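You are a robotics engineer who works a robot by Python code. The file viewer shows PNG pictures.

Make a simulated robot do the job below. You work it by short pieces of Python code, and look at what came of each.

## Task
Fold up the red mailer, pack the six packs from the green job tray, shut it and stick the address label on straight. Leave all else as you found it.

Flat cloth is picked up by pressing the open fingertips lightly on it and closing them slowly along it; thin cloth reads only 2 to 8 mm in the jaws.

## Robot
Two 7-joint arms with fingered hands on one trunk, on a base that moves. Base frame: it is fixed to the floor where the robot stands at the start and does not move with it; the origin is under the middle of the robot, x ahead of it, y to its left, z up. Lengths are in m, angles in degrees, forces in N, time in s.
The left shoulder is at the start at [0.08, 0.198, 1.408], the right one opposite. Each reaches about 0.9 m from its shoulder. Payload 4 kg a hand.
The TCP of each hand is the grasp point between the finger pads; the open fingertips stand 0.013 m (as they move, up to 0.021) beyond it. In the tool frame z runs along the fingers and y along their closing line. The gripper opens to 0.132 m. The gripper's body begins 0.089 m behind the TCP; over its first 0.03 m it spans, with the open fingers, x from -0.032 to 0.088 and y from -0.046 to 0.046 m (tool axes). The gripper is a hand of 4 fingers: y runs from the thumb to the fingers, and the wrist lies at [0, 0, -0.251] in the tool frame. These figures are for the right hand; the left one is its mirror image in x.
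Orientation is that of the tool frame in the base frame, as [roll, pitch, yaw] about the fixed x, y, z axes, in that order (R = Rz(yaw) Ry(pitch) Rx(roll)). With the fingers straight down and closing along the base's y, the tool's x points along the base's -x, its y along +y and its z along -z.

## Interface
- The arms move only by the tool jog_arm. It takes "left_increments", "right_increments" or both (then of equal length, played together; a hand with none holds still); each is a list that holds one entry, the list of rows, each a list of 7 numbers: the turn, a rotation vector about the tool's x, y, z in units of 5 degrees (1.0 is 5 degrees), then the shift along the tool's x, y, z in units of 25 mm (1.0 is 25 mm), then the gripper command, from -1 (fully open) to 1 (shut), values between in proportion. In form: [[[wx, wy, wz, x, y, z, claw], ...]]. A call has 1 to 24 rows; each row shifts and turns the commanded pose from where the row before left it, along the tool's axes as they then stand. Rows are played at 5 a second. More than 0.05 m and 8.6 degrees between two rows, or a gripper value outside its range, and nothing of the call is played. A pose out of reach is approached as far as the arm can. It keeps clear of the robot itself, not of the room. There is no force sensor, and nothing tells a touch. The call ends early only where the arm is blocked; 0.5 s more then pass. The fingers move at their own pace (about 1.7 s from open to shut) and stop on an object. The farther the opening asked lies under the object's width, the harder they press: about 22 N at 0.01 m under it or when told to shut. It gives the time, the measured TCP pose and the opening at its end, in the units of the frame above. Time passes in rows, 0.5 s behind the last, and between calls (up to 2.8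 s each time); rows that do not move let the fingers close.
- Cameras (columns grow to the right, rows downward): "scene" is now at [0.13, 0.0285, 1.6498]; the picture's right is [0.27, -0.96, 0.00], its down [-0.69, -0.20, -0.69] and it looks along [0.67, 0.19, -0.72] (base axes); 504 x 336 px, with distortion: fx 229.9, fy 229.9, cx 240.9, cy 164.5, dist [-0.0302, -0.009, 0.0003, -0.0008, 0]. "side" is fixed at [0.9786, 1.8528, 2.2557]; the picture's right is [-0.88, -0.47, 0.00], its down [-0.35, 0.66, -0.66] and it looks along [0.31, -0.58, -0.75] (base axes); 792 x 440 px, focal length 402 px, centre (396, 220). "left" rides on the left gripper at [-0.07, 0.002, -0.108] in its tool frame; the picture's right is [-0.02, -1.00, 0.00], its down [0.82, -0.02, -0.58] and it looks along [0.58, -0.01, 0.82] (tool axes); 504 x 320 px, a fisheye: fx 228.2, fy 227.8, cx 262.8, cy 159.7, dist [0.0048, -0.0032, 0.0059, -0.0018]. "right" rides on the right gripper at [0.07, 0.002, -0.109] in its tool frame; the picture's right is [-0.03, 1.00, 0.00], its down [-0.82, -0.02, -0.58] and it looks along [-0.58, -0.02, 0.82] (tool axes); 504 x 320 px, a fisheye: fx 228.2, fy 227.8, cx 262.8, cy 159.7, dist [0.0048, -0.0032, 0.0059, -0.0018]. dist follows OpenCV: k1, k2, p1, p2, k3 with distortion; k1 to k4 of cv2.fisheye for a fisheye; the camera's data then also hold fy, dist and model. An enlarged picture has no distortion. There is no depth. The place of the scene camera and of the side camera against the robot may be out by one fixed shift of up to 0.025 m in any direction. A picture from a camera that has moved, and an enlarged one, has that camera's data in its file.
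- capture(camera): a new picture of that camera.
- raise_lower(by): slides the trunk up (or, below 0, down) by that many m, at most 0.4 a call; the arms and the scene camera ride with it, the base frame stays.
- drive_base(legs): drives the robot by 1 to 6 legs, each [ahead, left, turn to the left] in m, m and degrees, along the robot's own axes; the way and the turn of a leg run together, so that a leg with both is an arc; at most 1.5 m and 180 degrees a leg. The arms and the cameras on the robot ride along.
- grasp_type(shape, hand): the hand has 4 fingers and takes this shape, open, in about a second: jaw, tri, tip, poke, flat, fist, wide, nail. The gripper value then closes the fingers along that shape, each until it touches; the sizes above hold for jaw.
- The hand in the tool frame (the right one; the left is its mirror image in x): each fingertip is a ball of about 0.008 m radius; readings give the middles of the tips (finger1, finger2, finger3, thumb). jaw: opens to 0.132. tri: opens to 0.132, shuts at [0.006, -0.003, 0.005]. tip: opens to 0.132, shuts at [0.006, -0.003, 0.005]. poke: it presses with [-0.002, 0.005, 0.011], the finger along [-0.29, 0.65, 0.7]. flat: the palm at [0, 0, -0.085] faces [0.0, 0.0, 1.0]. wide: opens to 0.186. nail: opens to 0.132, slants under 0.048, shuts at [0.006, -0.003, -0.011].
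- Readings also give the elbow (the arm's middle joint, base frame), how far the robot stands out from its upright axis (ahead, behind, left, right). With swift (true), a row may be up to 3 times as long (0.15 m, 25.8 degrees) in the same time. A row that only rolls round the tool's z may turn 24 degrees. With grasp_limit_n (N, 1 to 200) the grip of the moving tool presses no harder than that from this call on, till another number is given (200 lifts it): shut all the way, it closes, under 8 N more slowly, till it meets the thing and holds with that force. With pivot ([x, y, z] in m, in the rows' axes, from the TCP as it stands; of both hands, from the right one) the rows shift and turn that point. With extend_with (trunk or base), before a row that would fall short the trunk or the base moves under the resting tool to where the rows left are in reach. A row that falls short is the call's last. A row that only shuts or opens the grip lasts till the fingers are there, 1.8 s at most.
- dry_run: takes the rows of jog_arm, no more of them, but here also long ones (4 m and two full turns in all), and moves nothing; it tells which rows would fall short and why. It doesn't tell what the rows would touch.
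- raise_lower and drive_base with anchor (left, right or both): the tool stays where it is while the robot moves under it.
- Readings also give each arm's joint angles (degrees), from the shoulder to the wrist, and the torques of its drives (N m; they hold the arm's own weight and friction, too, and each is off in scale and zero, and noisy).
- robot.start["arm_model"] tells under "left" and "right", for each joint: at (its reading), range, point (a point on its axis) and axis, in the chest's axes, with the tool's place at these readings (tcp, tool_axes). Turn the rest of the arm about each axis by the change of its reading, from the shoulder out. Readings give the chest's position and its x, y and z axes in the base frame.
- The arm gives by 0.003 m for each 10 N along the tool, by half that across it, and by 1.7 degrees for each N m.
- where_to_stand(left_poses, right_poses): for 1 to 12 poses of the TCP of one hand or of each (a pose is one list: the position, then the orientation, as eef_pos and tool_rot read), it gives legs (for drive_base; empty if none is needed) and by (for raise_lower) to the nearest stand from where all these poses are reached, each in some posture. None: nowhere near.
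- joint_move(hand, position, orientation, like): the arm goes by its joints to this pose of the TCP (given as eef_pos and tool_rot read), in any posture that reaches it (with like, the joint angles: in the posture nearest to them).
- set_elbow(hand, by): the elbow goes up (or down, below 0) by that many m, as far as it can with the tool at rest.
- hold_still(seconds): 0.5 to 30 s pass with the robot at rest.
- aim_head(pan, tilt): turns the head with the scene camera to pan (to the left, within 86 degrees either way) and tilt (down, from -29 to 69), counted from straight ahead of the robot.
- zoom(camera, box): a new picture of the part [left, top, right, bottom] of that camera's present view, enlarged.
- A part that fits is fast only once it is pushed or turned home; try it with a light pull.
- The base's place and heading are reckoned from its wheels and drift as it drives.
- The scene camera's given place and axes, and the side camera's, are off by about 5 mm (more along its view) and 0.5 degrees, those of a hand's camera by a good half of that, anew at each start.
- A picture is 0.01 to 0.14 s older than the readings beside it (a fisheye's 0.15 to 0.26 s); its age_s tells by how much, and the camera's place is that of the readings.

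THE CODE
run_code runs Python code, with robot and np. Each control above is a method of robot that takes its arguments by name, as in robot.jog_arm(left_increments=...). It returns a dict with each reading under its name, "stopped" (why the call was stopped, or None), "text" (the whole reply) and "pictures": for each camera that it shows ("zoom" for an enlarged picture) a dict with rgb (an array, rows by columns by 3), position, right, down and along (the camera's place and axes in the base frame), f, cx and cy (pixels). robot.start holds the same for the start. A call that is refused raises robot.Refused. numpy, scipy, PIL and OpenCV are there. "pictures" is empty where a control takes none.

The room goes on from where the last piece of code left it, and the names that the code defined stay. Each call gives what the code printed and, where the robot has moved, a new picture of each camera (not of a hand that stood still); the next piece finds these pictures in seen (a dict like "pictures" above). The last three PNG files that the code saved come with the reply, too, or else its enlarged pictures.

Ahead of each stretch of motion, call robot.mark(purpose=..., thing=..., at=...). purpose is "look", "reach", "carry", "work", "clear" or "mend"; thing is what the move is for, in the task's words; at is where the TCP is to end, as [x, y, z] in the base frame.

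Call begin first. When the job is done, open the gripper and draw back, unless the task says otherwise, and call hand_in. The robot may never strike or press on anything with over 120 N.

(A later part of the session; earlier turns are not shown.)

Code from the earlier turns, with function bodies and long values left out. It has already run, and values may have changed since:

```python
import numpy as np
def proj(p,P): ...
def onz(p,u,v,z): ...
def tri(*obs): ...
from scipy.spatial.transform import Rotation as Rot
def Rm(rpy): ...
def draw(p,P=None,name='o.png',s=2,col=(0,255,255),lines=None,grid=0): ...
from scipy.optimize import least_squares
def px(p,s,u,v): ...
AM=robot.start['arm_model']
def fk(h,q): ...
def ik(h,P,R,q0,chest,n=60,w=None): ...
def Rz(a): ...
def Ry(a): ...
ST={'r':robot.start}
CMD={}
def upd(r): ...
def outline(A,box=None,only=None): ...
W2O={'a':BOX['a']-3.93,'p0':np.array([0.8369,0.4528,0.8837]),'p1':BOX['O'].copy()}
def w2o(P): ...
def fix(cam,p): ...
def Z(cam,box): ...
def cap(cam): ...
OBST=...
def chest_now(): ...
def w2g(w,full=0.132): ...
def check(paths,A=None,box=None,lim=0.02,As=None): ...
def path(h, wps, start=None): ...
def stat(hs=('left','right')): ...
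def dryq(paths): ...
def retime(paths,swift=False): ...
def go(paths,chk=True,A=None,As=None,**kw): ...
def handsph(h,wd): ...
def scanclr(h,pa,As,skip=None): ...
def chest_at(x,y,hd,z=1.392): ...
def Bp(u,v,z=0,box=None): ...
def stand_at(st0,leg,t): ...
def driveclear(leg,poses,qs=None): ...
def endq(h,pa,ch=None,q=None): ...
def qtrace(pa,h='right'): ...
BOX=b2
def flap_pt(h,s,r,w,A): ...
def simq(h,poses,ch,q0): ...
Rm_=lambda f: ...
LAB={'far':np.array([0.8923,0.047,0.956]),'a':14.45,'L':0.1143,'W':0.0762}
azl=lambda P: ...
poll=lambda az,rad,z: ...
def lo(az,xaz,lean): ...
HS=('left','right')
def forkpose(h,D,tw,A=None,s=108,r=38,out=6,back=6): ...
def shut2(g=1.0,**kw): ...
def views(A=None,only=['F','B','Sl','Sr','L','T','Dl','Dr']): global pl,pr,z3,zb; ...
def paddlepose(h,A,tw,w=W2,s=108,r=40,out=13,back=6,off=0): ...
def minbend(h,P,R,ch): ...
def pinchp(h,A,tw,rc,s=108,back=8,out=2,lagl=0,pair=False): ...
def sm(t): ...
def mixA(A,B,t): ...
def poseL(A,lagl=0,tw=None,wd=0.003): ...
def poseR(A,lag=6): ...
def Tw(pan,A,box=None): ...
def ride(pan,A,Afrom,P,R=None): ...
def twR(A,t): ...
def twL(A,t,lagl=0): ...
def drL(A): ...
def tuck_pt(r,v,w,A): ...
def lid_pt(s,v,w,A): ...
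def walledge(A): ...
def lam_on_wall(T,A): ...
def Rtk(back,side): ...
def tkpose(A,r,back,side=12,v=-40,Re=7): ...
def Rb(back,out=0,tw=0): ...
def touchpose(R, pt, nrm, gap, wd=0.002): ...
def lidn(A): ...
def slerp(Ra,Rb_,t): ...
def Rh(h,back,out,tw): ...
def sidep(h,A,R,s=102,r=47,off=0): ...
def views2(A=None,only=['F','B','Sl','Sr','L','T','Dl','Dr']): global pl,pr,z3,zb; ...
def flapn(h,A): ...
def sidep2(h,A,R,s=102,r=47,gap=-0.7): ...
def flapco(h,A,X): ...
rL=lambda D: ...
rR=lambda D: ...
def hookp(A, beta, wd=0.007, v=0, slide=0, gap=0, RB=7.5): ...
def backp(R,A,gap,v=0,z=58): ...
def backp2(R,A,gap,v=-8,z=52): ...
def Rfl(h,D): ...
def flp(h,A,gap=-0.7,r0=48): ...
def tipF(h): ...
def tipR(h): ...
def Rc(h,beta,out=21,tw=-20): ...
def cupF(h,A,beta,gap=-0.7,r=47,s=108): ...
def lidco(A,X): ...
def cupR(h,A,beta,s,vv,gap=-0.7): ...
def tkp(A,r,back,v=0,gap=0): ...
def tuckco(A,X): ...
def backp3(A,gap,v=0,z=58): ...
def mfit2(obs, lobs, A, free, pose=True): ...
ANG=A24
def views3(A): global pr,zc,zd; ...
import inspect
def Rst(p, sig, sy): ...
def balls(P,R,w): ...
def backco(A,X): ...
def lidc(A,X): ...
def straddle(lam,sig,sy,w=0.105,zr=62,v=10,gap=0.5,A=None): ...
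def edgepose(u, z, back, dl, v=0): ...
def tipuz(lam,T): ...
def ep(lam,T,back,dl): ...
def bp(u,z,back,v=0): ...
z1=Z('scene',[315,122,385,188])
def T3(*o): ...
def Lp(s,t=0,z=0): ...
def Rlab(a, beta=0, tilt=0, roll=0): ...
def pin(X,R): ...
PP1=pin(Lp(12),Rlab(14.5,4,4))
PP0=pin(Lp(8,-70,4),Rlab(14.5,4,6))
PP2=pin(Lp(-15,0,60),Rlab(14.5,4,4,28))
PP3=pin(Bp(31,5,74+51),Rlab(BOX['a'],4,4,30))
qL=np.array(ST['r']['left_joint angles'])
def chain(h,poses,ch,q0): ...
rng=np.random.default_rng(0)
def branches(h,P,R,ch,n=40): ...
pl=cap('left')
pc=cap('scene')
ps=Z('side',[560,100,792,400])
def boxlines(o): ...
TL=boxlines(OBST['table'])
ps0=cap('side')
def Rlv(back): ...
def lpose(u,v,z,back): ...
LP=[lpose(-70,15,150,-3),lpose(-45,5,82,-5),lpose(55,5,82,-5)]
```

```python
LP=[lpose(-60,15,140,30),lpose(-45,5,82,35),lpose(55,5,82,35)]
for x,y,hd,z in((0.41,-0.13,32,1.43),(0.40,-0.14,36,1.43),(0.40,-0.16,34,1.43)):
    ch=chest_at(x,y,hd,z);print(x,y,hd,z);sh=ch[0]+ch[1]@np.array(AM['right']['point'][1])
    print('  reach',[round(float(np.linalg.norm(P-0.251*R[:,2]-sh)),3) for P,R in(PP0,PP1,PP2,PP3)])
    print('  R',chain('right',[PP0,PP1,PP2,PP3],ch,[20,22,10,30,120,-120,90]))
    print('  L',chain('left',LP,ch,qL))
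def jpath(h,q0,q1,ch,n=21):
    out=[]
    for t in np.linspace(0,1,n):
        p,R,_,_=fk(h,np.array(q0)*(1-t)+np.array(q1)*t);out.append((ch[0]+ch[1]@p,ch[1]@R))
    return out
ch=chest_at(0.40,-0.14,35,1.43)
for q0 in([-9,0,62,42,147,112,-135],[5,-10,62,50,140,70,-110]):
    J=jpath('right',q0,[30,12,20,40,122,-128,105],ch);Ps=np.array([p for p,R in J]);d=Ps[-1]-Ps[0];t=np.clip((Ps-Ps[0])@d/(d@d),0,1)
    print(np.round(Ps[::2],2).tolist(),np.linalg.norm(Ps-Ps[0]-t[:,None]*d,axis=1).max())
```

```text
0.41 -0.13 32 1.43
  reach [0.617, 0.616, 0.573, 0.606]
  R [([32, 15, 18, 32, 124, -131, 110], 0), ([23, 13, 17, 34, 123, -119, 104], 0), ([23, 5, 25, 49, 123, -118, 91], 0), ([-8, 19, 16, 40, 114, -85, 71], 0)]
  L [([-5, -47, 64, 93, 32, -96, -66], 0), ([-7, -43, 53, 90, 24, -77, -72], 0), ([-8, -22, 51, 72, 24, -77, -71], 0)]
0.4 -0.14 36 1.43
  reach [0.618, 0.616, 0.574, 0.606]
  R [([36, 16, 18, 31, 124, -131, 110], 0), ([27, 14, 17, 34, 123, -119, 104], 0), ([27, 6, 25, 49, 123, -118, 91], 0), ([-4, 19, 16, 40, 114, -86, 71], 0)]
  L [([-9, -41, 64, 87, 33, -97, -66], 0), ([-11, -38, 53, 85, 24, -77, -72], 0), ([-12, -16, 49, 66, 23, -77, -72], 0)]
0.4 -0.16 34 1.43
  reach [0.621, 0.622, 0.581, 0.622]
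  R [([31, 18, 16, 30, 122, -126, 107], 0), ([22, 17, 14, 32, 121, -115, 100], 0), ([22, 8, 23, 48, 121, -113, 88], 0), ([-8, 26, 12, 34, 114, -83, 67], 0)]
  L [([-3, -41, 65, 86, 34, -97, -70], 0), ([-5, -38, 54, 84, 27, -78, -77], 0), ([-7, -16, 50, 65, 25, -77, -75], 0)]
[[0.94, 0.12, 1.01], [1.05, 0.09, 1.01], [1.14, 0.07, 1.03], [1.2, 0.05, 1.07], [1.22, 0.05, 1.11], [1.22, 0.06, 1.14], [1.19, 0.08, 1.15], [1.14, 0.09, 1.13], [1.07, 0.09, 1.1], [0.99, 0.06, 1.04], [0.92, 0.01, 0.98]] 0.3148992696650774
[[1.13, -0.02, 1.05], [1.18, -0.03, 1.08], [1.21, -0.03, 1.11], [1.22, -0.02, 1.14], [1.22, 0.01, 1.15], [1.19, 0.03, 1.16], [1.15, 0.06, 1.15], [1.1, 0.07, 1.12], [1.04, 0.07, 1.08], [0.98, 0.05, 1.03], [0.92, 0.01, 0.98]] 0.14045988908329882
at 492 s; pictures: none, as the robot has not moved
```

```python
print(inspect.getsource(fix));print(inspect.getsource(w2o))
st0=ST['r']['robot x, y, heading'];st1=(0.40,-0.14,35.0);th=st1[2]-st0[2]
dv=Rz(-(st0[2]+th/2))@np.array([st1[0]-st0[0],st1[1]-st0[1],0])/np.sinc(np.radians(th/2)/np.pi);leg=[round(dv[0],3),round(dv[1],3),round(th,1)]
print(leg,[np.round(stand_at(st0,leg,t),3).tolist() for t in(.25,.5,.75,1)])
def back2now(P,R): return np.array([st0[0],st0[1],0])+Rz(-th)@(P-[st1[0],st1[1],0]),Rz(-th)@R
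PLs,RLs=back2now(*lpose(-55,20,140,27));g40=w2g(0.04);g20=w2g(0.022)
P0,R0,g0=CMD['left']
pl_=path('left',[(P0+Rz(BOX['a'])@[0.0,0.045,0.025],slerp(R0,RLs,0.12),None,3),(PLs,RLs,g40,12)])
ch=chest_now();p_,R_,_,_=fk('right',np.array([8,-8,60,50,140,68,-110.]));PRs=ch[0]+ch[1]@p_;RRs=ch[1]@R_;print(np.round(PRs,3),np.round(RRs,2))
P0,R0,g0=CMD['right']
pr_=path('right',[(P0+[0,0,0.03],R0,None,3),(P0+(PRs-P0)*[.3,.3,0]+[0,0,0.075],slerp(R0,RRs,0.3),None,4),(PRs,RRs,g20,8)])
check({'left':pl_,'right':pr_});qtrace(pl_,'left');qtrace(pr_);print(dryq(retime({'left':pl_,'right':pr_})))
driveclear(leg,{'left':pl_[-1],'right':pr_[-1]},{'left':endq(pl_,'left') if False else np.array(chain('left',[(PLs,RLs)],ch,qL)[0][0]),'right':np.array([8,-8,60,50,140,68,-110.])})
```

```text
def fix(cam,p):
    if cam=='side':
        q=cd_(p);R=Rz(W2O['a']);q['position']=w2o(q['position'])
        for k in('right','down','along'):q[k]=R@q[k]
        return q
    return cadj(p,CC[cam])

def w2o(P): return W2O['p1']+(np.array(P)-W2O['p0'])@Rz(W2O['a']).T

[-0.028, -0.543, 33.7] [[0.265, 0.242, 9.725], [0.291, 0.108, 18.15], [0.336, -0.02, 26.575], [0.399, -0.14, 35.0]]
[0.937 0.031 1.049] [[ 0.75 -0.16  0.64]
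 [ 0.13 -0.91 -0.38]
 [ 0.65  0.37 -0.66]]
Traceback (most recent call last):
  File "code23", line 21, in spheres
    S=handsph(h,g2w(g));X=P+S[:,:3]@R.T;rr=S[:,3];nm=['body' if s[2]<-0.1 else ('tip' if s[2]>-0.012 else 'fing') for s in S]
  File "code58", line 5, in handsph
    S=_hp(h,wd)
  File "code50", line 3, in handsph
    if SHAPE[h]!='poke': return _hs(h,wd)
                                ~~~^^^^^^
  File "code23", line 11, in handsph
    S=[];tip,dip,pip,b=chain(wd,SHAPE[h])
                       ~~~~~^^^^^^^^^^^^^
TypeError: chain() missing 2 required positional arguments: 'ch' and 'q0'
at 492 s; pictures: none, as the robot has not moved
```

```python
import linecache,re,ast
qchain=chain
src={k:''.join(linecache.getlines(k)) for k in list(linecache.cache) if re.fullmatch(r'code\d+',k)}
defs={}
for k in sorted(src,key=lambda s:int(s[4:])):
    try:
        for n in ast.parse(src[k]).body:
            if isinstance(n,ast.FunctionDef): defs.setdefault(n.name,[]).append((k,ast.get_source_segment(src[k],n)))
    except Exception as e: pass
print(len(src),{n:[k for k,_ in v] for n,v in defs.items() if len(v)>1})
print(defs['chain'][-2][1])
exec(defs['chain'][-2][1])
print(handsph('right',0.02).shape)
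```

```text
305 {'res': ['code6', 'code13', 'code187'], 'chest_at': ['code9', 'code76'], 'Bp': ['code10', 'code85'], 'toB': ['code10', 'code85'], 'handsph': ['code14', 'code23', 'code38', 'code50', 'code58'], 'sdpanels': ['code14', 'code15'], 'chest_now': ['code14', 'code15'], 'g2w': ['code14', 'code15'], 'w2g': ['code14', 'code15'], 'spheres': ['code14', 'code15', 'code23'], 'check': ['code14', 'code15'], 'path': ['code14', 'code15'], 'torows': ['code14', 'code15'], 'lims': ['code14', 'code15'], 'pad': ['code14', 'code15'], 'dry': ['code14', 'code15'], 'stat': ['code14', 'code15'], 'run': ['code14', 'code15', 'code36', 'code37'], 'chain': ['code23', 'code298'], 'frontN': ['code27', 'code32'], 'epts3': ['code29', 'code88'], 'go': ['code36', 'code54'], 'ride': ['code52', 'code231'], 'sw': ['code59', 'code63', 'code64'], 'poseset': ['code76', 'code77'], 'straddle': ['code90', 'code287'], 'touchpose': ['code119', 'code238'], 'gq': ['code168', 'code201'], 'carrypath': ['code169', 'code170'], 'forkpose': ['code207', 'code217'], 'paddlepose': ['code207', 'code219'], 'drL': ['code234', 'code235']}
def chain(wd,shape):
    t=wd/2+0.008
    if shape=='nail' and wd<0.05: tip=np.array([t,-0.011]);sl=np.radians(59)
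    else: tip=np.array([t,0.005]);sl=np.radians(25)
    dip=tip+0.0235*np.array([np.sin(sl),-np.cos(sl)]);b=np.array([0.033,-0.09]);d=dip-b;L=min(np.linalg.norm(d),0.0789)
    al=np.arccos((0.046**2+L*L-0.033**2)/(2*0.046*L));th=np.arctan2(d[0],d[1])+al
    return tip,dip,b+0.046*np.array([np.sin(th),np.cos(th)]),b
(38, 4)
at 492 s; pictures: none, as the robot has not moved
```

```python
check({'left':pl_,'right':pr_});qtrace(pl_,'left');qtrace(pr_);print(dryq(retime({'left':pl_,'right':pr_})))
scanclr('left',pl_,[ANG]);scanclr('right',pr_,[ANG])
driveclear(leg,{'left':pl_[-1],'right':pr_[-1]},{'left':np.array(qchain('left',[(PLs,RLs)],ch,qL)[0][0]),'right':np.array([8,-8,60,50,140,68,-110.])})
```

```text
15 rows;  {'left': array([  -6.,  -38.,   66.,   85.,   36., -103.,  -65.]), 'right': array([   8.,   -6.,   53.,   56.,  140.,   71., -112.])}
radius/q2 455/-28 441/-32 430/-35 422/-37 413/-40 406/-42 400/-44 395/-45 391/-46 389/-47 389/-47 391/-46 396/-44 404/-42 414/-38
radius/q2 539/5 539/5 539/5 539/2 541/0 545/-1 549/-3 554/-4 560/-6 566/-7 574/-7 582/-7 592/-7 602/-7 614/-6
every row is in reach
0:B40 1:B43 2:B41 3:B36 4:B31 5:Sl25 6:Sl24 7:Sl30 8:Sl43 9:Sl57 10:Sl69 11:Sl82 12:Sl95 13:Sl109 14:table120
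0:L9 1:L19 2:L30 3:L41 4:L54 5:L64 6:L68 7:L66 8:L65 9:Rr64 10:Sr66 11:Sr76 12:label82 13:label83 14:label83
{('left', 'L'): (0.042, 0.9), ('left', 'BEl'): (0.045, 0.75), ('left', 'Sl'): (0.042, 0.75), ('left', 'Rl'): (0.042, 0.75), ('left', 'Il'): (0.042, 0.75), ('left', 'Dl'): (0.042, 0.55), ('left', 'B'): (0.042, 0.9)}
at 492 s; pictures: scene, side
```

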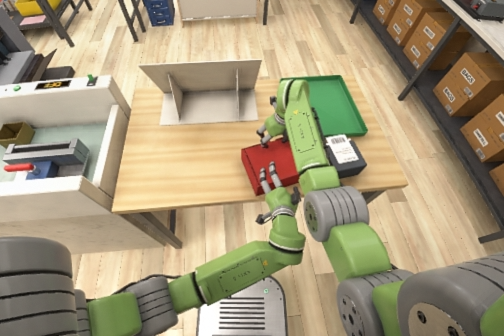

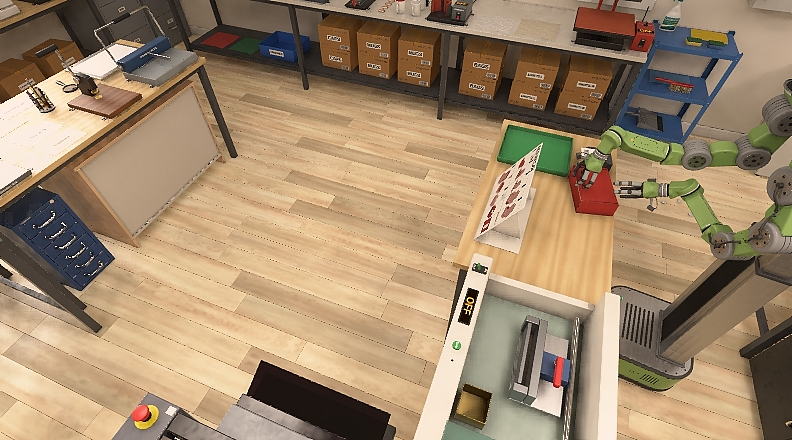

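```python
P0,R0,g0=CMD['left']
pl_=path('left',[(P0+[0.008,0.04,0.035],slerp(R0,RLs,0.14),None,3),((P0+PLs)/2+[0.04,0.01,0.03],slerp(R0,RLs,0.55),None,5),(PLs,RLs,g40,7)])
qtrace(pl_,'left');scanclr('left',pl_,[ANG])
robot.mark(purpose='clear',thing='lid of the red mailer',at=PRs.tolist())
go({'left':pl_,'right':pr_})
L=outline(ANG,only=['F','B','Sl','Sr','L']);zd=Z('side',[556,150,636,222]);draw(zd,None,'a.png',1.9,lines=L)
zc=Z('scene',[232,122,322,202]);draw(zc,None,'b.png',2.2,lines=L)
```

```text
radius/q2 463/-27 457/-30 451/-32 449/-34 451/-35 456/-35 459/-34 456/-35 450/-36 445/-36 439/-37 434/-37 428/-38 422/-38 414/-39
0:B33 1:B28 2:B21 3:B15 4:L15 5:L21 6:L27 7:Sl31 8:Sl39 9:Sl52 10:Sl66 11:Sl80 12:Sl93 13:Sl108 14:table120
15 rows; self 17@1 {'left': array([  -6.,  -39.,   66.,   84.,   36., -103.,  -66.]), 'right': array([   8.,   -6.,   53.,   56.,  140.,   71., -112.])}
left B [ 46.5 264.5 135. ] err [ 1.3 -3.3 -1.3] [-0.2 -0.2 -0. ] w 0.0395 q [-6.6, -38.4, 65.6, 84.7, 35.2, -102.1, -65.3] elb [-320.  460.  278.]
right B [  46.9 -260.3  161.7] err [-3.6  1.6 -2.9] [-0.2  0.  -0.3] w 0.0224 q [8.2, -6.8, 53.4, 57.5, 139.7, 70.3, -111.5] elb [-343.   30.  288.]
at 496 s; pictures: scene, right, left, side, a.png, b.png
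```

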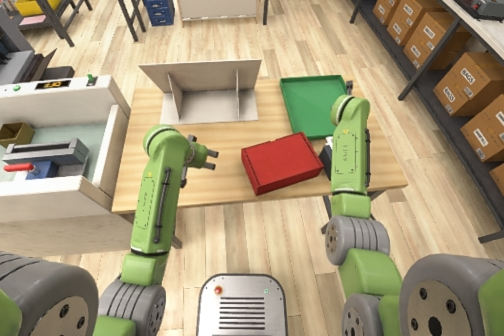

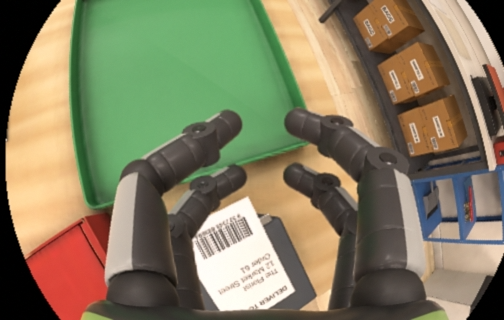

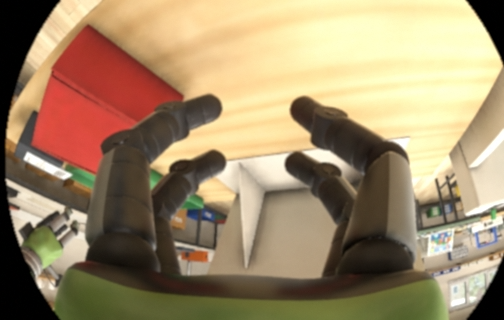

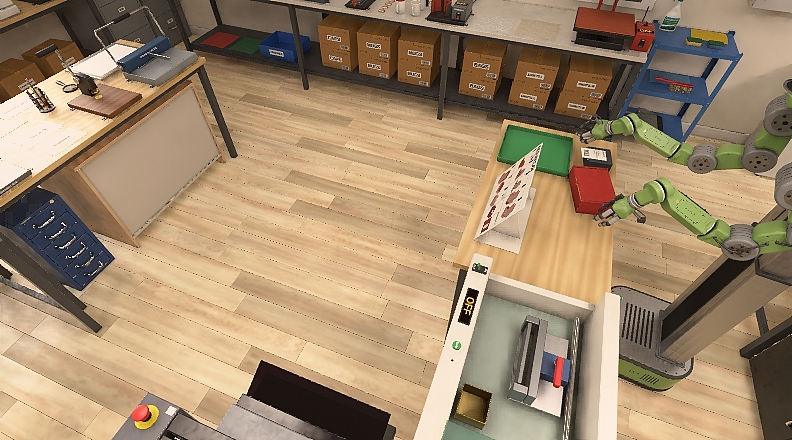

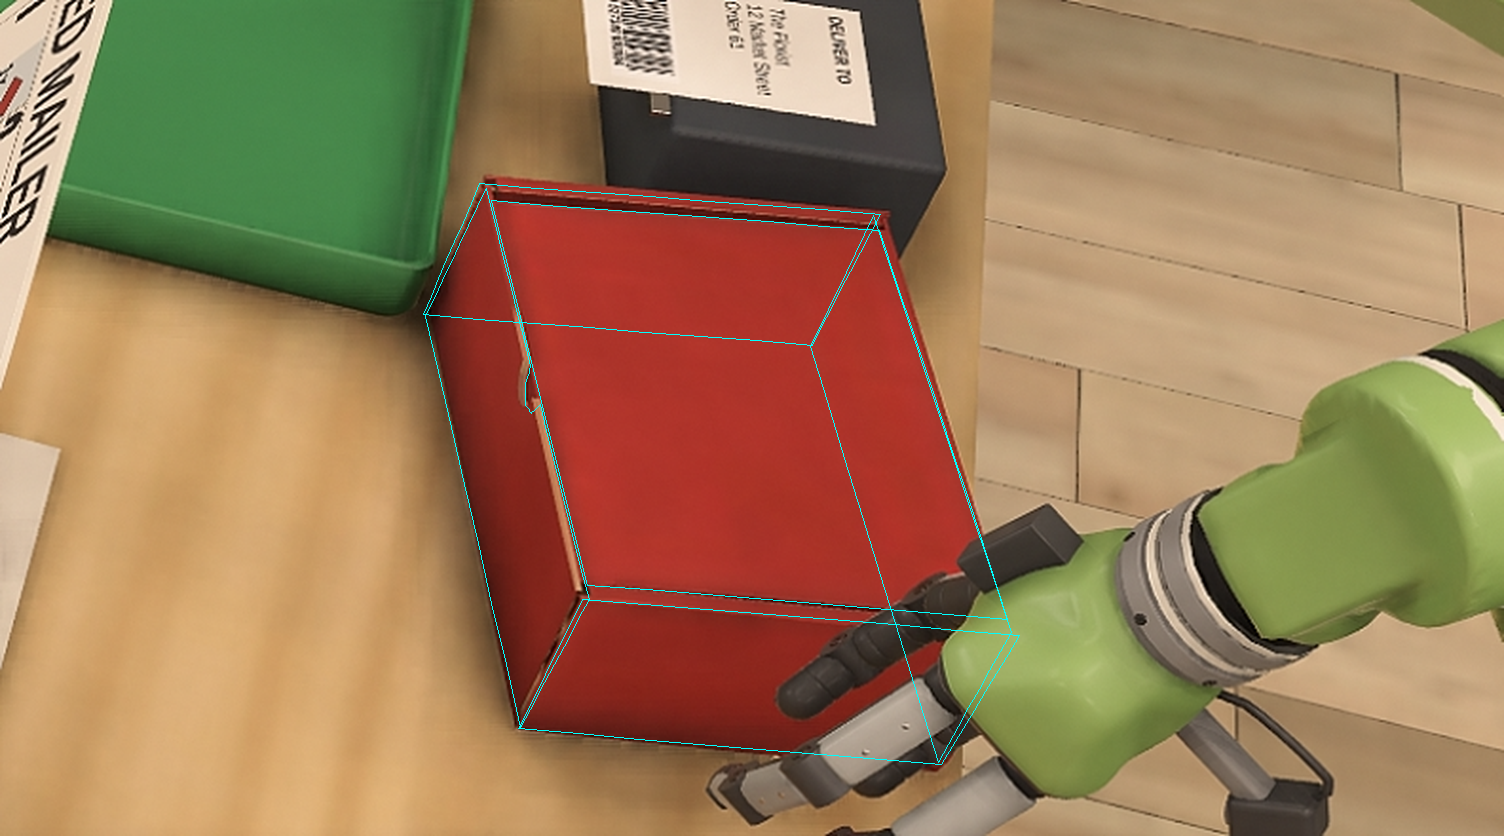

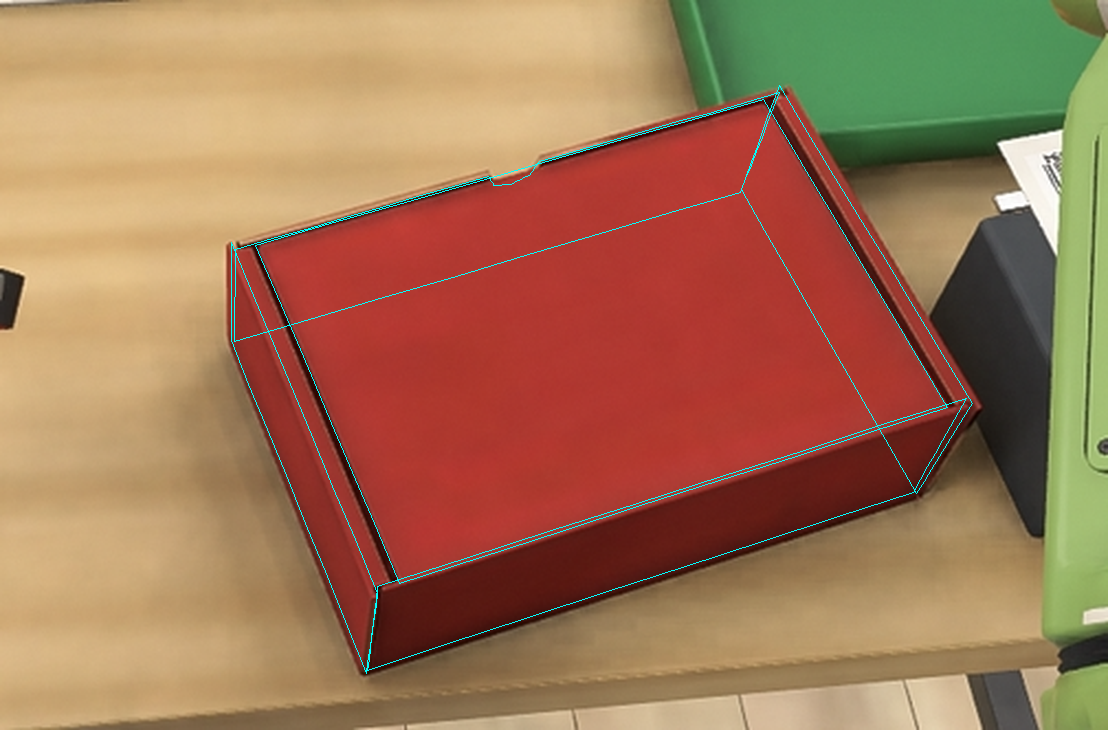

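```python
zr0=Z('right',[170,180,320,320]);draw(zr0,None,'a.png',1.5,lines=[[Lp(0,38.1),Lp(0,-38.1),Lp(114.3,-38.1),Lp(114.3,38.1),Lp(0,38.1)]])
zs0=Z('side',[570,138,622,175]);draw(zs0,None,'b.png',1.9,lines=[[Lp(0,38.1),Lp(0,-38.1),Lp(114.3,-38.1),Lp(114.3,38.1),Lp(0,38.1)]])
s0=np.array(ST['r']['robot x, y, heading'])
robot.mark(purpose='reach',thing='address label',at=PP1[0].tolist())
r=upd(robot.drive_base(legs=[leg]));s1=np.array(r['robot x, y, heading']);print(r['stopped'],s0,s1,r['time'])
for h in HS:
    CMD[h][0]=np.r_[s1[:2],0]+Rz(s1[2]-s0[2])@(CMD[h][0]-np.r_[s0[:2],0]);CMD[h][1]=Rz(s1[2]-s0[2])@CMD[h][1]
stat()
```

```text
None [0.259  0.3773 1.3   ] [ 0.3956 -0.1367 35.6   ] 499.5
left B [-74.2  28.6 135.9] err [ 4.7 -0.6 -0.4] [-0.1 -0.3 -0.1] w 0.0396 q [-6.6, -38.4, 65.7, 84.7, 35.2, -102.2, -65.2] elb [-486.  -13.  281.]
right B [ 218.6 -404.7  161.4] err [-5.5  0.7 -3.2] [-0.1 -0.3 -0.3] w 0.0224 q [8.1, -6.7, 53.4, 57.5, 139.6, 70.3, -111.5] elb [-262. -386.  288.]
at 500 s; pictures: scene, right, left, side, a.png, b.png
```

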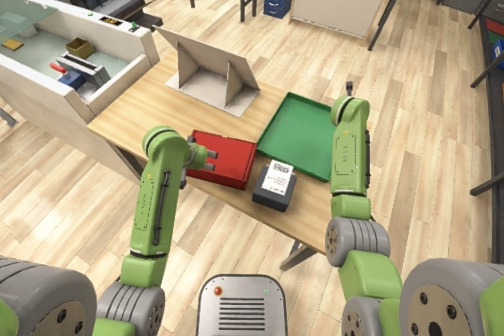

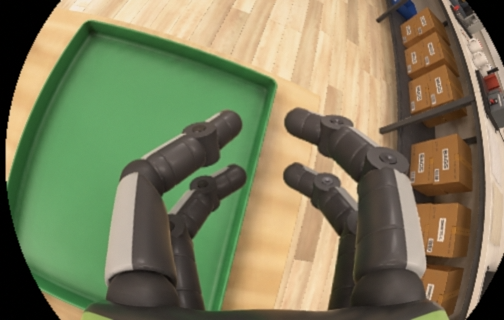

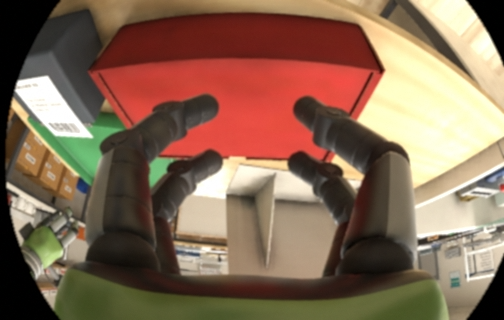

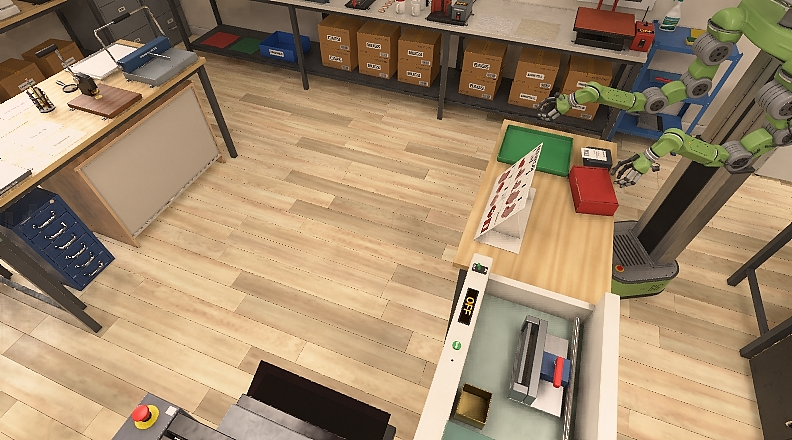

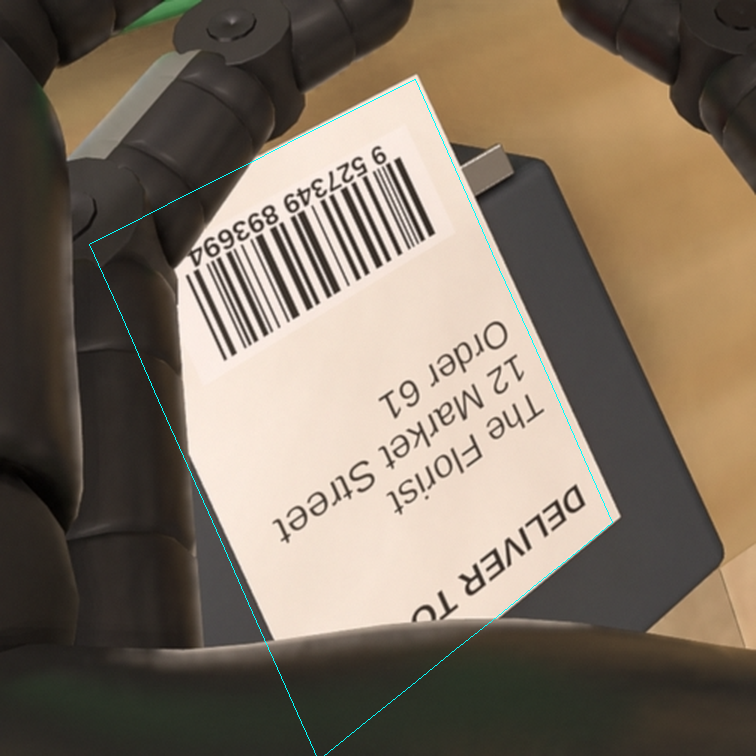

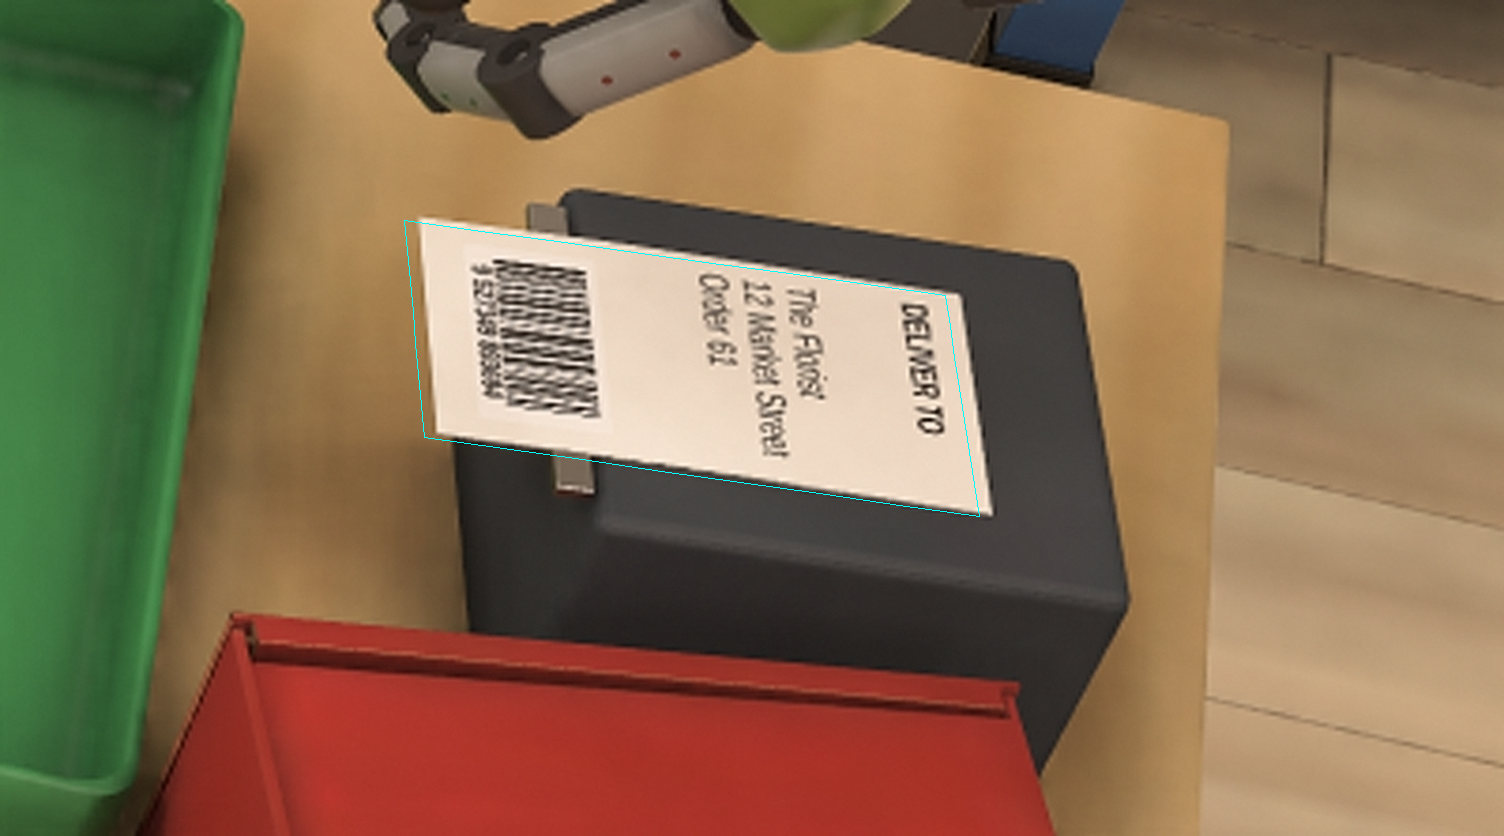

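```python
def lablines(): return [[Lp(0,38.1),Lp(0,-38.1),Lp(114.3,-38.1),Lp(114.3,38.1),Lp(0,38.1)]]
L=outline(ANG,only=['F','B','Sl','Sr','L'])+lablines()
zc=Z('scene',[205,128,305,215]);draw(zc,None,'a.png',2.6,lines=L)
pl=cap('left');draw(pl,None,'b.png',2.9,lines=L)
zl=Z('left',[5,60,105,150]);draw(zl,None,'c.png',2.0,lines=L)
```

```text
at 500 s; pictures: a.png, b.png, c.png
```

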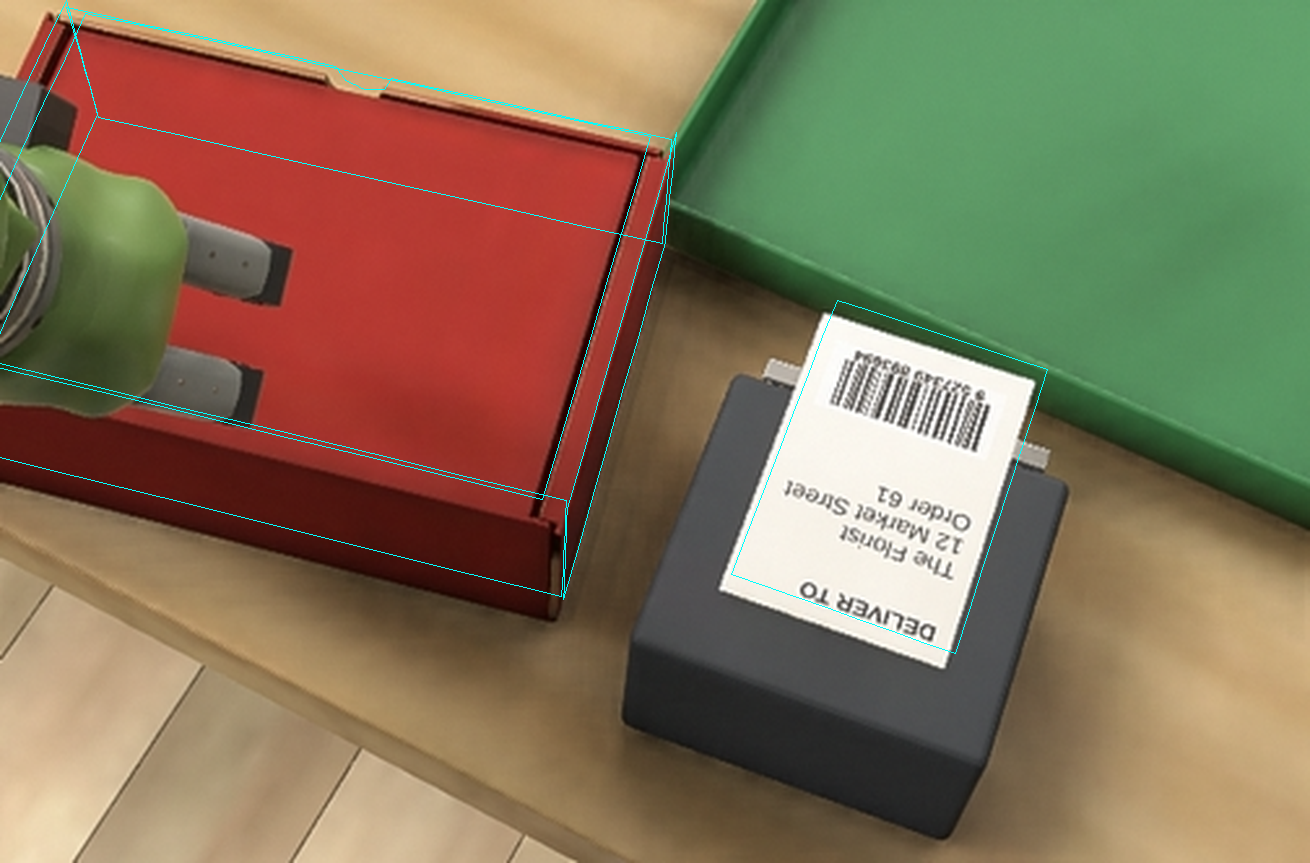

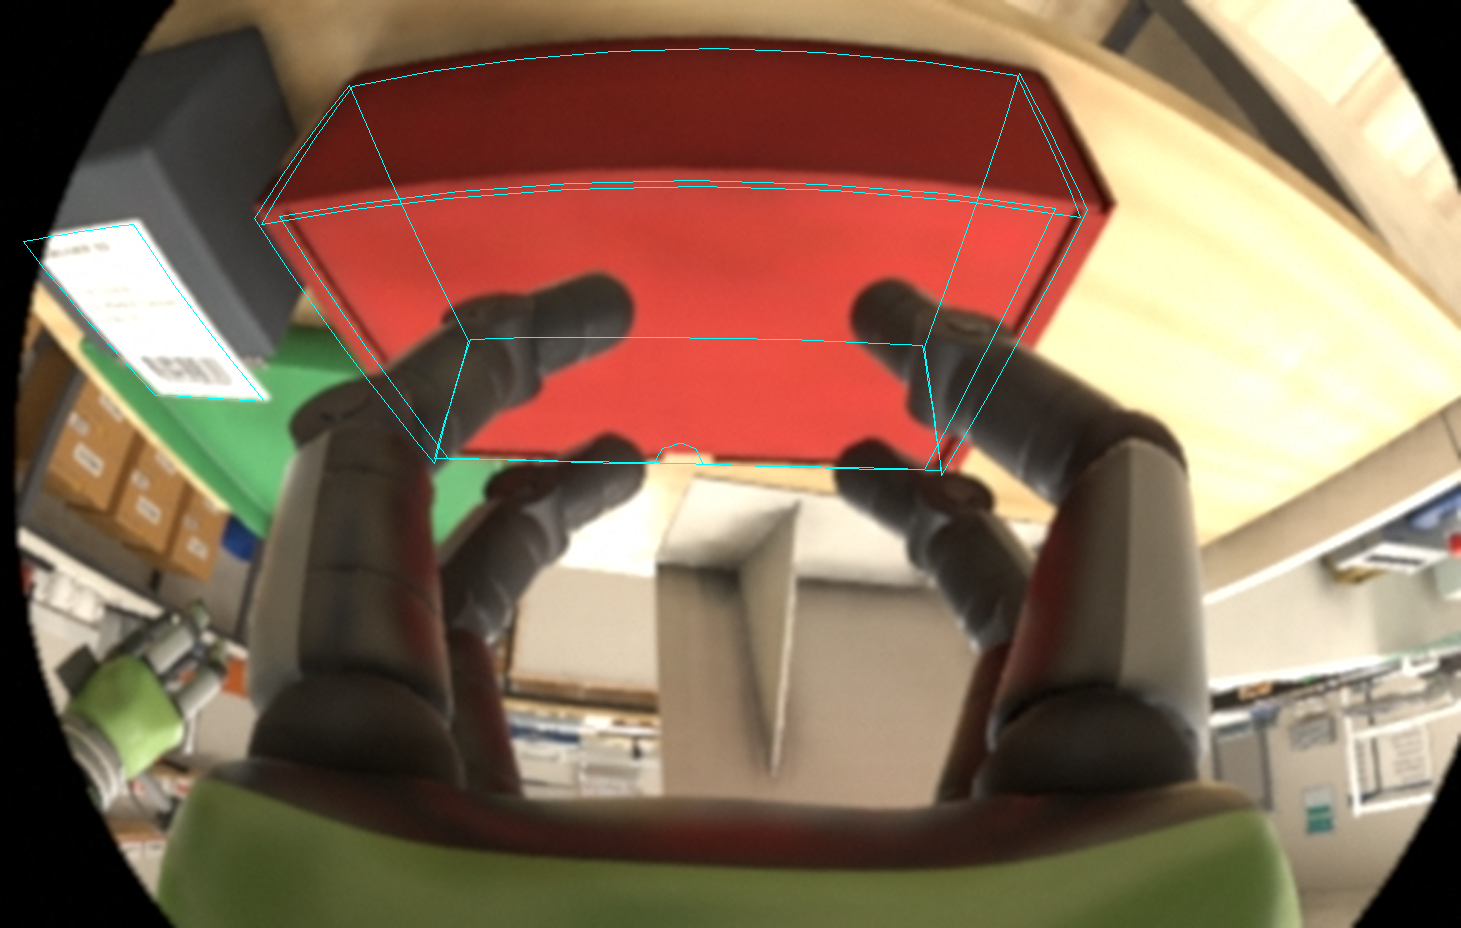

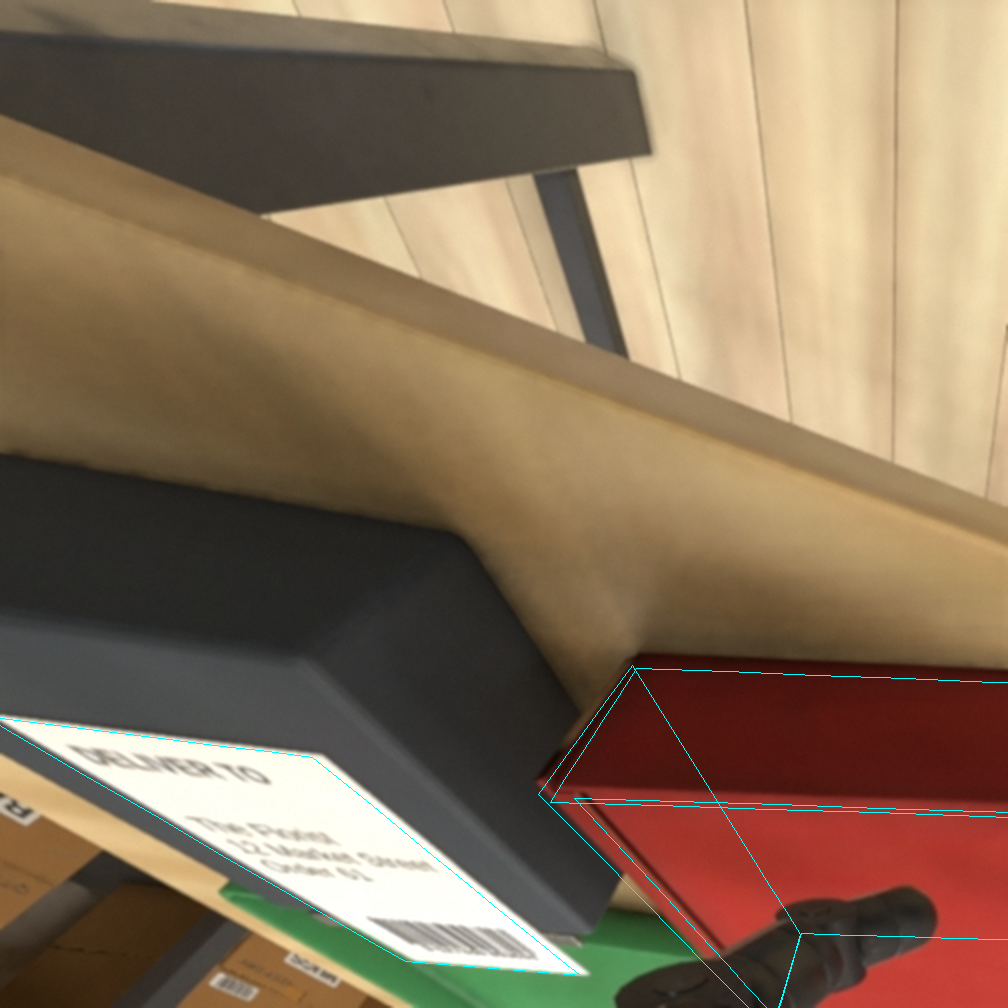

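```python
LC=dict(FL=(0,38.1),FR=(0,-38.1),NR=(114.3,-38.1),NL=(114.3,38.1))
def labfit(obs):
    def res(x):
        o=[]
        for p,s,k,c in obs:
            X=x[:3]+Rz(x[3])@np.array([-LC[k][0],LC[k][1],0])/1000
            o.append((proj(p,X)[0]-px(p,s,*c)[1:])/(p['f']/np.linalg.norm(X-p['position'])/1000))
        return np.concatenate(o)
    s=least_squares(res,np.r_[LAB['far'],LAB['a']],x_scale=[.001,.001,.001,1]);print(np.round(s.x,4),np.round(s.fun,1));return s.x
x=labfit([(zc,2.6,'FL',(823,313)),(zc,2.6,'FR',(1035,380)),(zc,2.6,'NR',(945,668)),(zc,2.6,'NL',(720,589)),(zl,2,'FL',(590,974)),(zl,2,'FR',(405,961)),(zl,2,'NL',(322,755))])
xs=labfit([(zs0,1.9,'FL',(437,434)),(zs0,1.9,'FR',(418,217)),(zs0,1.9,'NR',(961,295)),(zs0,1.9,'NL',(993,515)),(z1,2.2,'FL',(281,176)),(z1,2.2,'FR',(489,138)),(z1,2.2,'NR',(648,415)),(z1,2.2,'NL',(426,460))])
A40,B40=mfit2([(zc,2.6,'L',(-308,-110.5),(642,155)),(zc,2.6,'L',(-153.5,-110.5),(538,513)),(zc,2.6,'L',(-308,110.5),(71,27)),(pl,2.9,'L',(-153.5,110.5),(1072,203)),(pl,2.9,'L',(-153.5,-110.5),(285,207))],
 [(zc,2.6,'L',-308,(200,55)),(zc,2.6,'L',-308,(550,133)),(pl,2.9,'L',-308,(560,454)),(pl,2.9,'L',-308,(790,460))],ANG,[])
print(B40)
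```

```text
[ 0.894   0.0545  0.9547 14.0259] [ 1.  -3.5  0.2 -2.2 -1.8 -3.3 -1.1 -4.1 -3.7 -0.9  1.5 -2.8 -0.9 -2.4]
[ 0.8957  0.0532  0.958  14.3992] [ 0.  -0.4 -0.3 -0.5 -0.5 -1.  -0.  -0.7 -0.5  0.4  0.2  0.1 -0.3  1.  -0.7  0.8]
[-6.7  2.3 -0. ] {} [-0.7 -2.3 -2.3  0.2  0.9 -1.1  0.2 -2.5 -3.4 -1.6  0.2 -1.1  0.3 -1.5 -0.   0.7 -0.   0.5]
{'O': array([0.7891, 0.2575, 0.8841]), 'a': 21.01503221466023}
at 500 s; pictures: none, as the robot has not moved
```

```python
W2O['p1']=W2O['p1']+np.array([-0.005,0.002,0]);BOX.update(B40);BOX['O']=BOX['O']+[0.001,0.001,0]
C=np.array([onz(*px(zc,2.6,*c),0.9555) for c in((823,313),(1035,380),(945,668),(720,589))]);print(np.round(C,4),np.linalg.norm(C[0]-C[1]),np.linalg.norm(C[1]-C[2]))
LAB.update(far=(C[0]+C[1])/2,a=float(np.degrees(np.arctan2(*((C[0]+C[1]-C[2]-C[3])[1::-1])))));print(LAB)
def toL(P): return ((np.array(P)-LAB['far'])@Rz(LAB['a'])*1000)*[-1,1,1]
for nm,c,z in(('rim',(690,208),0.914),('rim',(1100,396),0.914),('rim',(1305,492),0.914),('trayfoot',(700,259),0.884),('trayfoot',(1305,528),0.884),('barR',(1050,451),0.954),('barL',(769,358),0.954),('dispFR',(1069,486),0.954),('dispFL',(735,375),0.954),('dispNR',(985,765),0.954),('dispNRfoot',(947,840),0.884)):
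    print(nm,np.round(toL(onz(*px(zc,2.6,*c),z)),1))
print('rim pts, 2 views',[np.round(toL(tri(px(zc,2.6,672,200),px(Z0,1.9,*c))[0]),1) for Z0,c in((Z('side',[570,138,622,175]),(128,783)),)])
```

```text
[[ 0.8802  0.0899  0.9555]
 [ 0.9005  0.0164  0.9555]
 [ 0.79   -0.0134  0.9555]
 [ 0.7705  0.0603  0.9555]] 0.07631375209364208 0.1143937988644211
{'far': array([0.8904, 0.0531, 0.9555]), 'a': 15.092030549109237, 'L': 0.1143, 'W': 0.0762}
rim [-52.7 102.8 -41.5]
rim [-28.3 -63.6 -41.5]
rim [ -16.1 -141.   -41.5]
trayfoot [-51.2  96.  -71.5]
trayfoot [ -19.8 -149.3  -71.5]
barR [ 24.1 -50.   -1.5]
barL [23.6 50.3 -1.5]
dispFR [ 34.8 -59.3  -1.5]
dispFL [34.3 59.2 -1.5]
dispNR [140.7 -58.9  -1.5]
dispNRfoot [141.9 -58.7 -71.5]
rim pts, 2 views [array([-55.3, 111.6, -45.5])]
at 500 s; pictures: 1036_zoom.png
```

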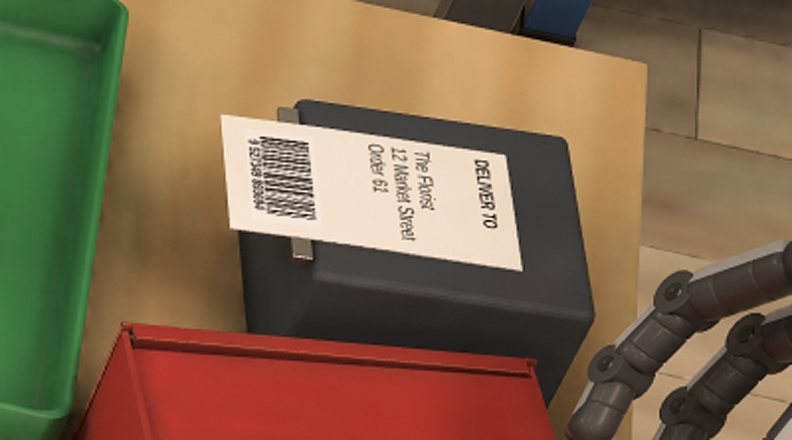

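```python
LAB['a']=14.8
def sdb(q,c,hs):
    d=np.abs(q-c)-hs;return np.linalg.norm(np.maximum(d,0),axis=1)+np.minimum(d.max(1),0)
def finesph(h,w):
    tip,dip,pip,b=chain(w,'jaw');S=[]
    for sx in(1,-1):
        for sy in(1,-1):
            for p,q,r0,r1 in((tip,dip,8.3,9.5),(dip,pip,9.5,10.5),(pip,b,10.5,10.5)):
                for t in np.linspace(0,1,7):k=p+(q-p)*t;S.append([sx*0.018,sy*k[0],k[1],(r0+(r1-r0)*t)/1000])
    H=handsph(h,w);return np.vstack([S,H[H[:,2]<-0.1],[[sx*0.014,sy*0.026,-0.105,0.02] for sx in(1,-1) for sy in(1,-1)]])
def labclr(P,R,w):
    S=finesph('right',w);q=toL(P+S[:,:3]@R.T);r=S[:,3]*1000
    th=np.arctan2(36.6,243.8);e=np.array([np.cos(th),np.sin(th),0]);f=np.array([-np.sin(th),np.cos(th),0])
    qt=np.c_[(q-[-37.6,0,0])@e,(q-[-37.6,0,0])@f,q[:,2]]
    return {k:round(float((d-r).min()),1) for k,d in dict(disp=sdb(q,[88,0,-36],[54,59.3,35.5]),bar=sdb(q,[29,0,-2.5],[5.2,50.5,2]),rim=sdb(qt,[-3,-25,-56.5],[3,140,15]),table=q[:,2]+71.5).items()}
for s,be,ti,ro in((12,-4,8,4),(12,-6,8,0),(12,-8,8,0),(12,-6,10,3),(13,-6,6,0),(12,-3,12,5),(12,-9,5,0)):
    R=Rlab(LAB['a'],be,ti,ro);print(s,be,ti,ro,[labclr(*pin(Lp(s+d*0.06,-d,0),R),0.016) for d in(0,30,50)])
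```

```text
12 -4 8 4 [{'disp': 9.6, 'bar': 8.7, 'rim': 0.5, 'table': 25.9}, {'disp': 10.2, 'bar': 7.4, 'rim': -0.8, 'table': 25.9}, {'disp': 10.9, 'bar': 6.7, 'rim': -1.4, 'table': 25.9}]
12 -6 8 0 [{'disp': 5.2, 'bar': 7.9, 'rim': 2.0, 'table': 26.1}, {'disp': 7.4, 'bar': 6.7, 'rim': -0.2, 'table': 26.1}, {'disp': 9.2, 'bar': 6.0, 'rim': -1.5, 'table': 26.1}]
12 -8 8 0 [{'disp': 3.1, 'bar': 7.8, 'rim': 3.6, 'table': 26.1}, {'disp': 6.4, 'bar': 6.6, 'rim': 1.3, 'table': 26.1}, {'disp': 8.7, 'bar': 6.0, 'rim': -0.1, 'table': 26.1}]
12 -6 10 3 [{'disp': 6.9, 'bar': 8.4, 'rim': 3.0, 'table': 27.7}, {'disp': 8.6, 'bar': 7.1, 'rim': 1.4, 'table': 27.7}, {'disp': 10.2, 'bar': 6.5, 'rim': 0.6, 'table': 27.7}]
13 -6 6 0 [{'disp': 4.2, 'bar': 7.3, 'rim': 2.1, 'table': 24.1}, {'disp': 6.4, 'bar': 6.1, 'rim': -0.4, 'table': 24.1}, {'disp': 8.1, 'bar': 5.5, 'rim': -1.9, 'table': 24.1}]
12 -3 12 5 [{'disp': 11.2, 'bar': 8.8, 'rim': 3.9, 'table': 29.9}, {'disp': 11.0, 'bar': 7.5, 'rim': 3.2, 'table': 29.9}, {'disp': 11.3, 'bar': 6.9, 'rim': 3.0, 'table': 29.9}]
12 -9 5 0 [{'disp': 2.0, 'bar': 8.0, 'rim': 3.5, 'table': 23.2}, {'disp': 5.6, 'bar': 6.8, 'rim': 0.9, 'table': 23.2}, {'disp': 8.4, 'bar': 6.0, 'rim': -0.7, 'table': 23.2}]
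at 500 s; pictures: none, as the robot has not moved
```

```python
PQ=pin(Lp(10,-85,35),Rlab(LAB['a'],-6,20,3))
ch=chest_now();q0=np.array(ST['r']['right_joint angles'])
q1,e,a,_=ik('right',*PQ,[25,8,25,38,122,-118,105],ch,n=200);print(np.round(q1),e,a)
J=jpath('right',q0,q1,ch,25);Ps=np.array([p for p,R in J]);d=Ps[-1]-Ps[0];t=np.clip((Ps-Ps[0])@d/(d@d),0,1);print(np.linalg.norm(Ps-Ps[0]-t[:,None]*d,axis=1).max())
scanclr('right',[(p,R,g20) for p,R in J],[ANG]);print(np.round(Ps[::3],3).tolist())
print([labclr(p,R,0.022) for p,R in J[-4:]])
PG=pin(Lp(13,0,1),Rlab(LAB['a'],-6,10,3))
print(qchain('right',[PG,pin(Lp(-15,0,60),Rlab(LAB['a'],-6,6,28)),pin(Bp(31,5,125),Rlab(BOX['a'],-6,4,30))],ch,q1))
def rpy(R): return Rot.from_matrix(R).as_euler('xyz',degrees=True).tolist()
print(rpy(PQ[1]),np.abs(Rm(rpy(PQ[1]))-PQ[1]).max())
```

```text
[  38.  -13.   42.   57.  111. -121.  121.] 4.288658984506272e-05 0.0037319076046189877
0.16815320945138681
0:tray101 1:tray117 2:tray135 3:tray154 4:tray175 5:tray191 6:tray197 7:tray201 8:tray196 9:tray190 10:tray185 11:tray180 12:tray175 13:tray171 14:tray167 15:tray163 16:tray160 17:tray158 18:tray156 19:tray145 20:tray124 21:tray102 22:tray80 23:tray60 24:label40
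[[1.146, -0.044, 1.047], [1.198, -0.072, 1.101], [1.219, -0.077, 1.156], [1.211, -0.062, 1.196], [1.179, -0.033, 1.209], [1.128, -0.004, 1.19], [1.064, 0.013, 1.141], [0.993, 0.005, 1.071], [0.921, -0.033, 0.993]]
[{'disp': 131.3, 'bar': 126.9, 'rim': 112.1, 'table': 133.1}, {'disp': 98.1, 'bar': 93.3, 'rim': 83.3, 'table': 111.4}, {'disp': 63.5, 'bar': 59.3, 'rim': 60.7, 'table': 90.6}, {'disp': 35.6, 'bar': 38.4, 'rim': 43.1, 'table': 71.2}]
[([27, -7, 31, 50, 114, -105, 104], 0), ([27, -6, 31, 55, 121, -106, 86], 0), ([-6, 9, 22, 44, 118, -74, 64], 0)]
[-109.68613086454475, -2.983550774602818, 8.79182611257223] 4.440892098500626e-16
at 500 s; pictures: none, as the robot has not moved
```

```python
robot.mark(purpose='reach',thing='address label',at=PG[0].tolist())
try:
    r=upd(robot.joint_move(hand='right',position=PQ[0].tolist(),orientation=rpy(PQ[1]),like=[float(v) for v in q1]))
    print(r['stopped'],r['time']);CMD['right'][0]=PQ[0].copy();CMD['right'][1]=PQ[1].copy();stat()
    print(r['chest position'])
    L=lablines();pr=cap('right');draw(pr,None,'a.png',2.9,lines=L)
    zc=Z('scene',[250,140,340,215]);draw(zc,None,'b.png',2.4,lines=L)
except robot.Refused as e: print('refused',e)
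```

```text
None 503.9
left B [-69.6  24.6 134.9] err [ 3.8 -1.7 -1.4] [ 0.  -0.3 -0.1] w 0.0396 q [-6.6, -38.4, 66.1, 84.7, 35.6, -102.9, -64.9] elb [-480.  -15.  280.]
right B [  17.3 -318.5  108.9] err [ 0.   0.9 -0.1] [ 0.1 -0.1 -0.3] w 0.0223 q [37.8, -18.9, 57.8, 42.9, 109.1, -118.5, 115.7] elb [-312. -432.  271.]
[0.397, -0.1396, 1.4237]
at 504 s; pictures: scene, right, side, a.png, b.png
```

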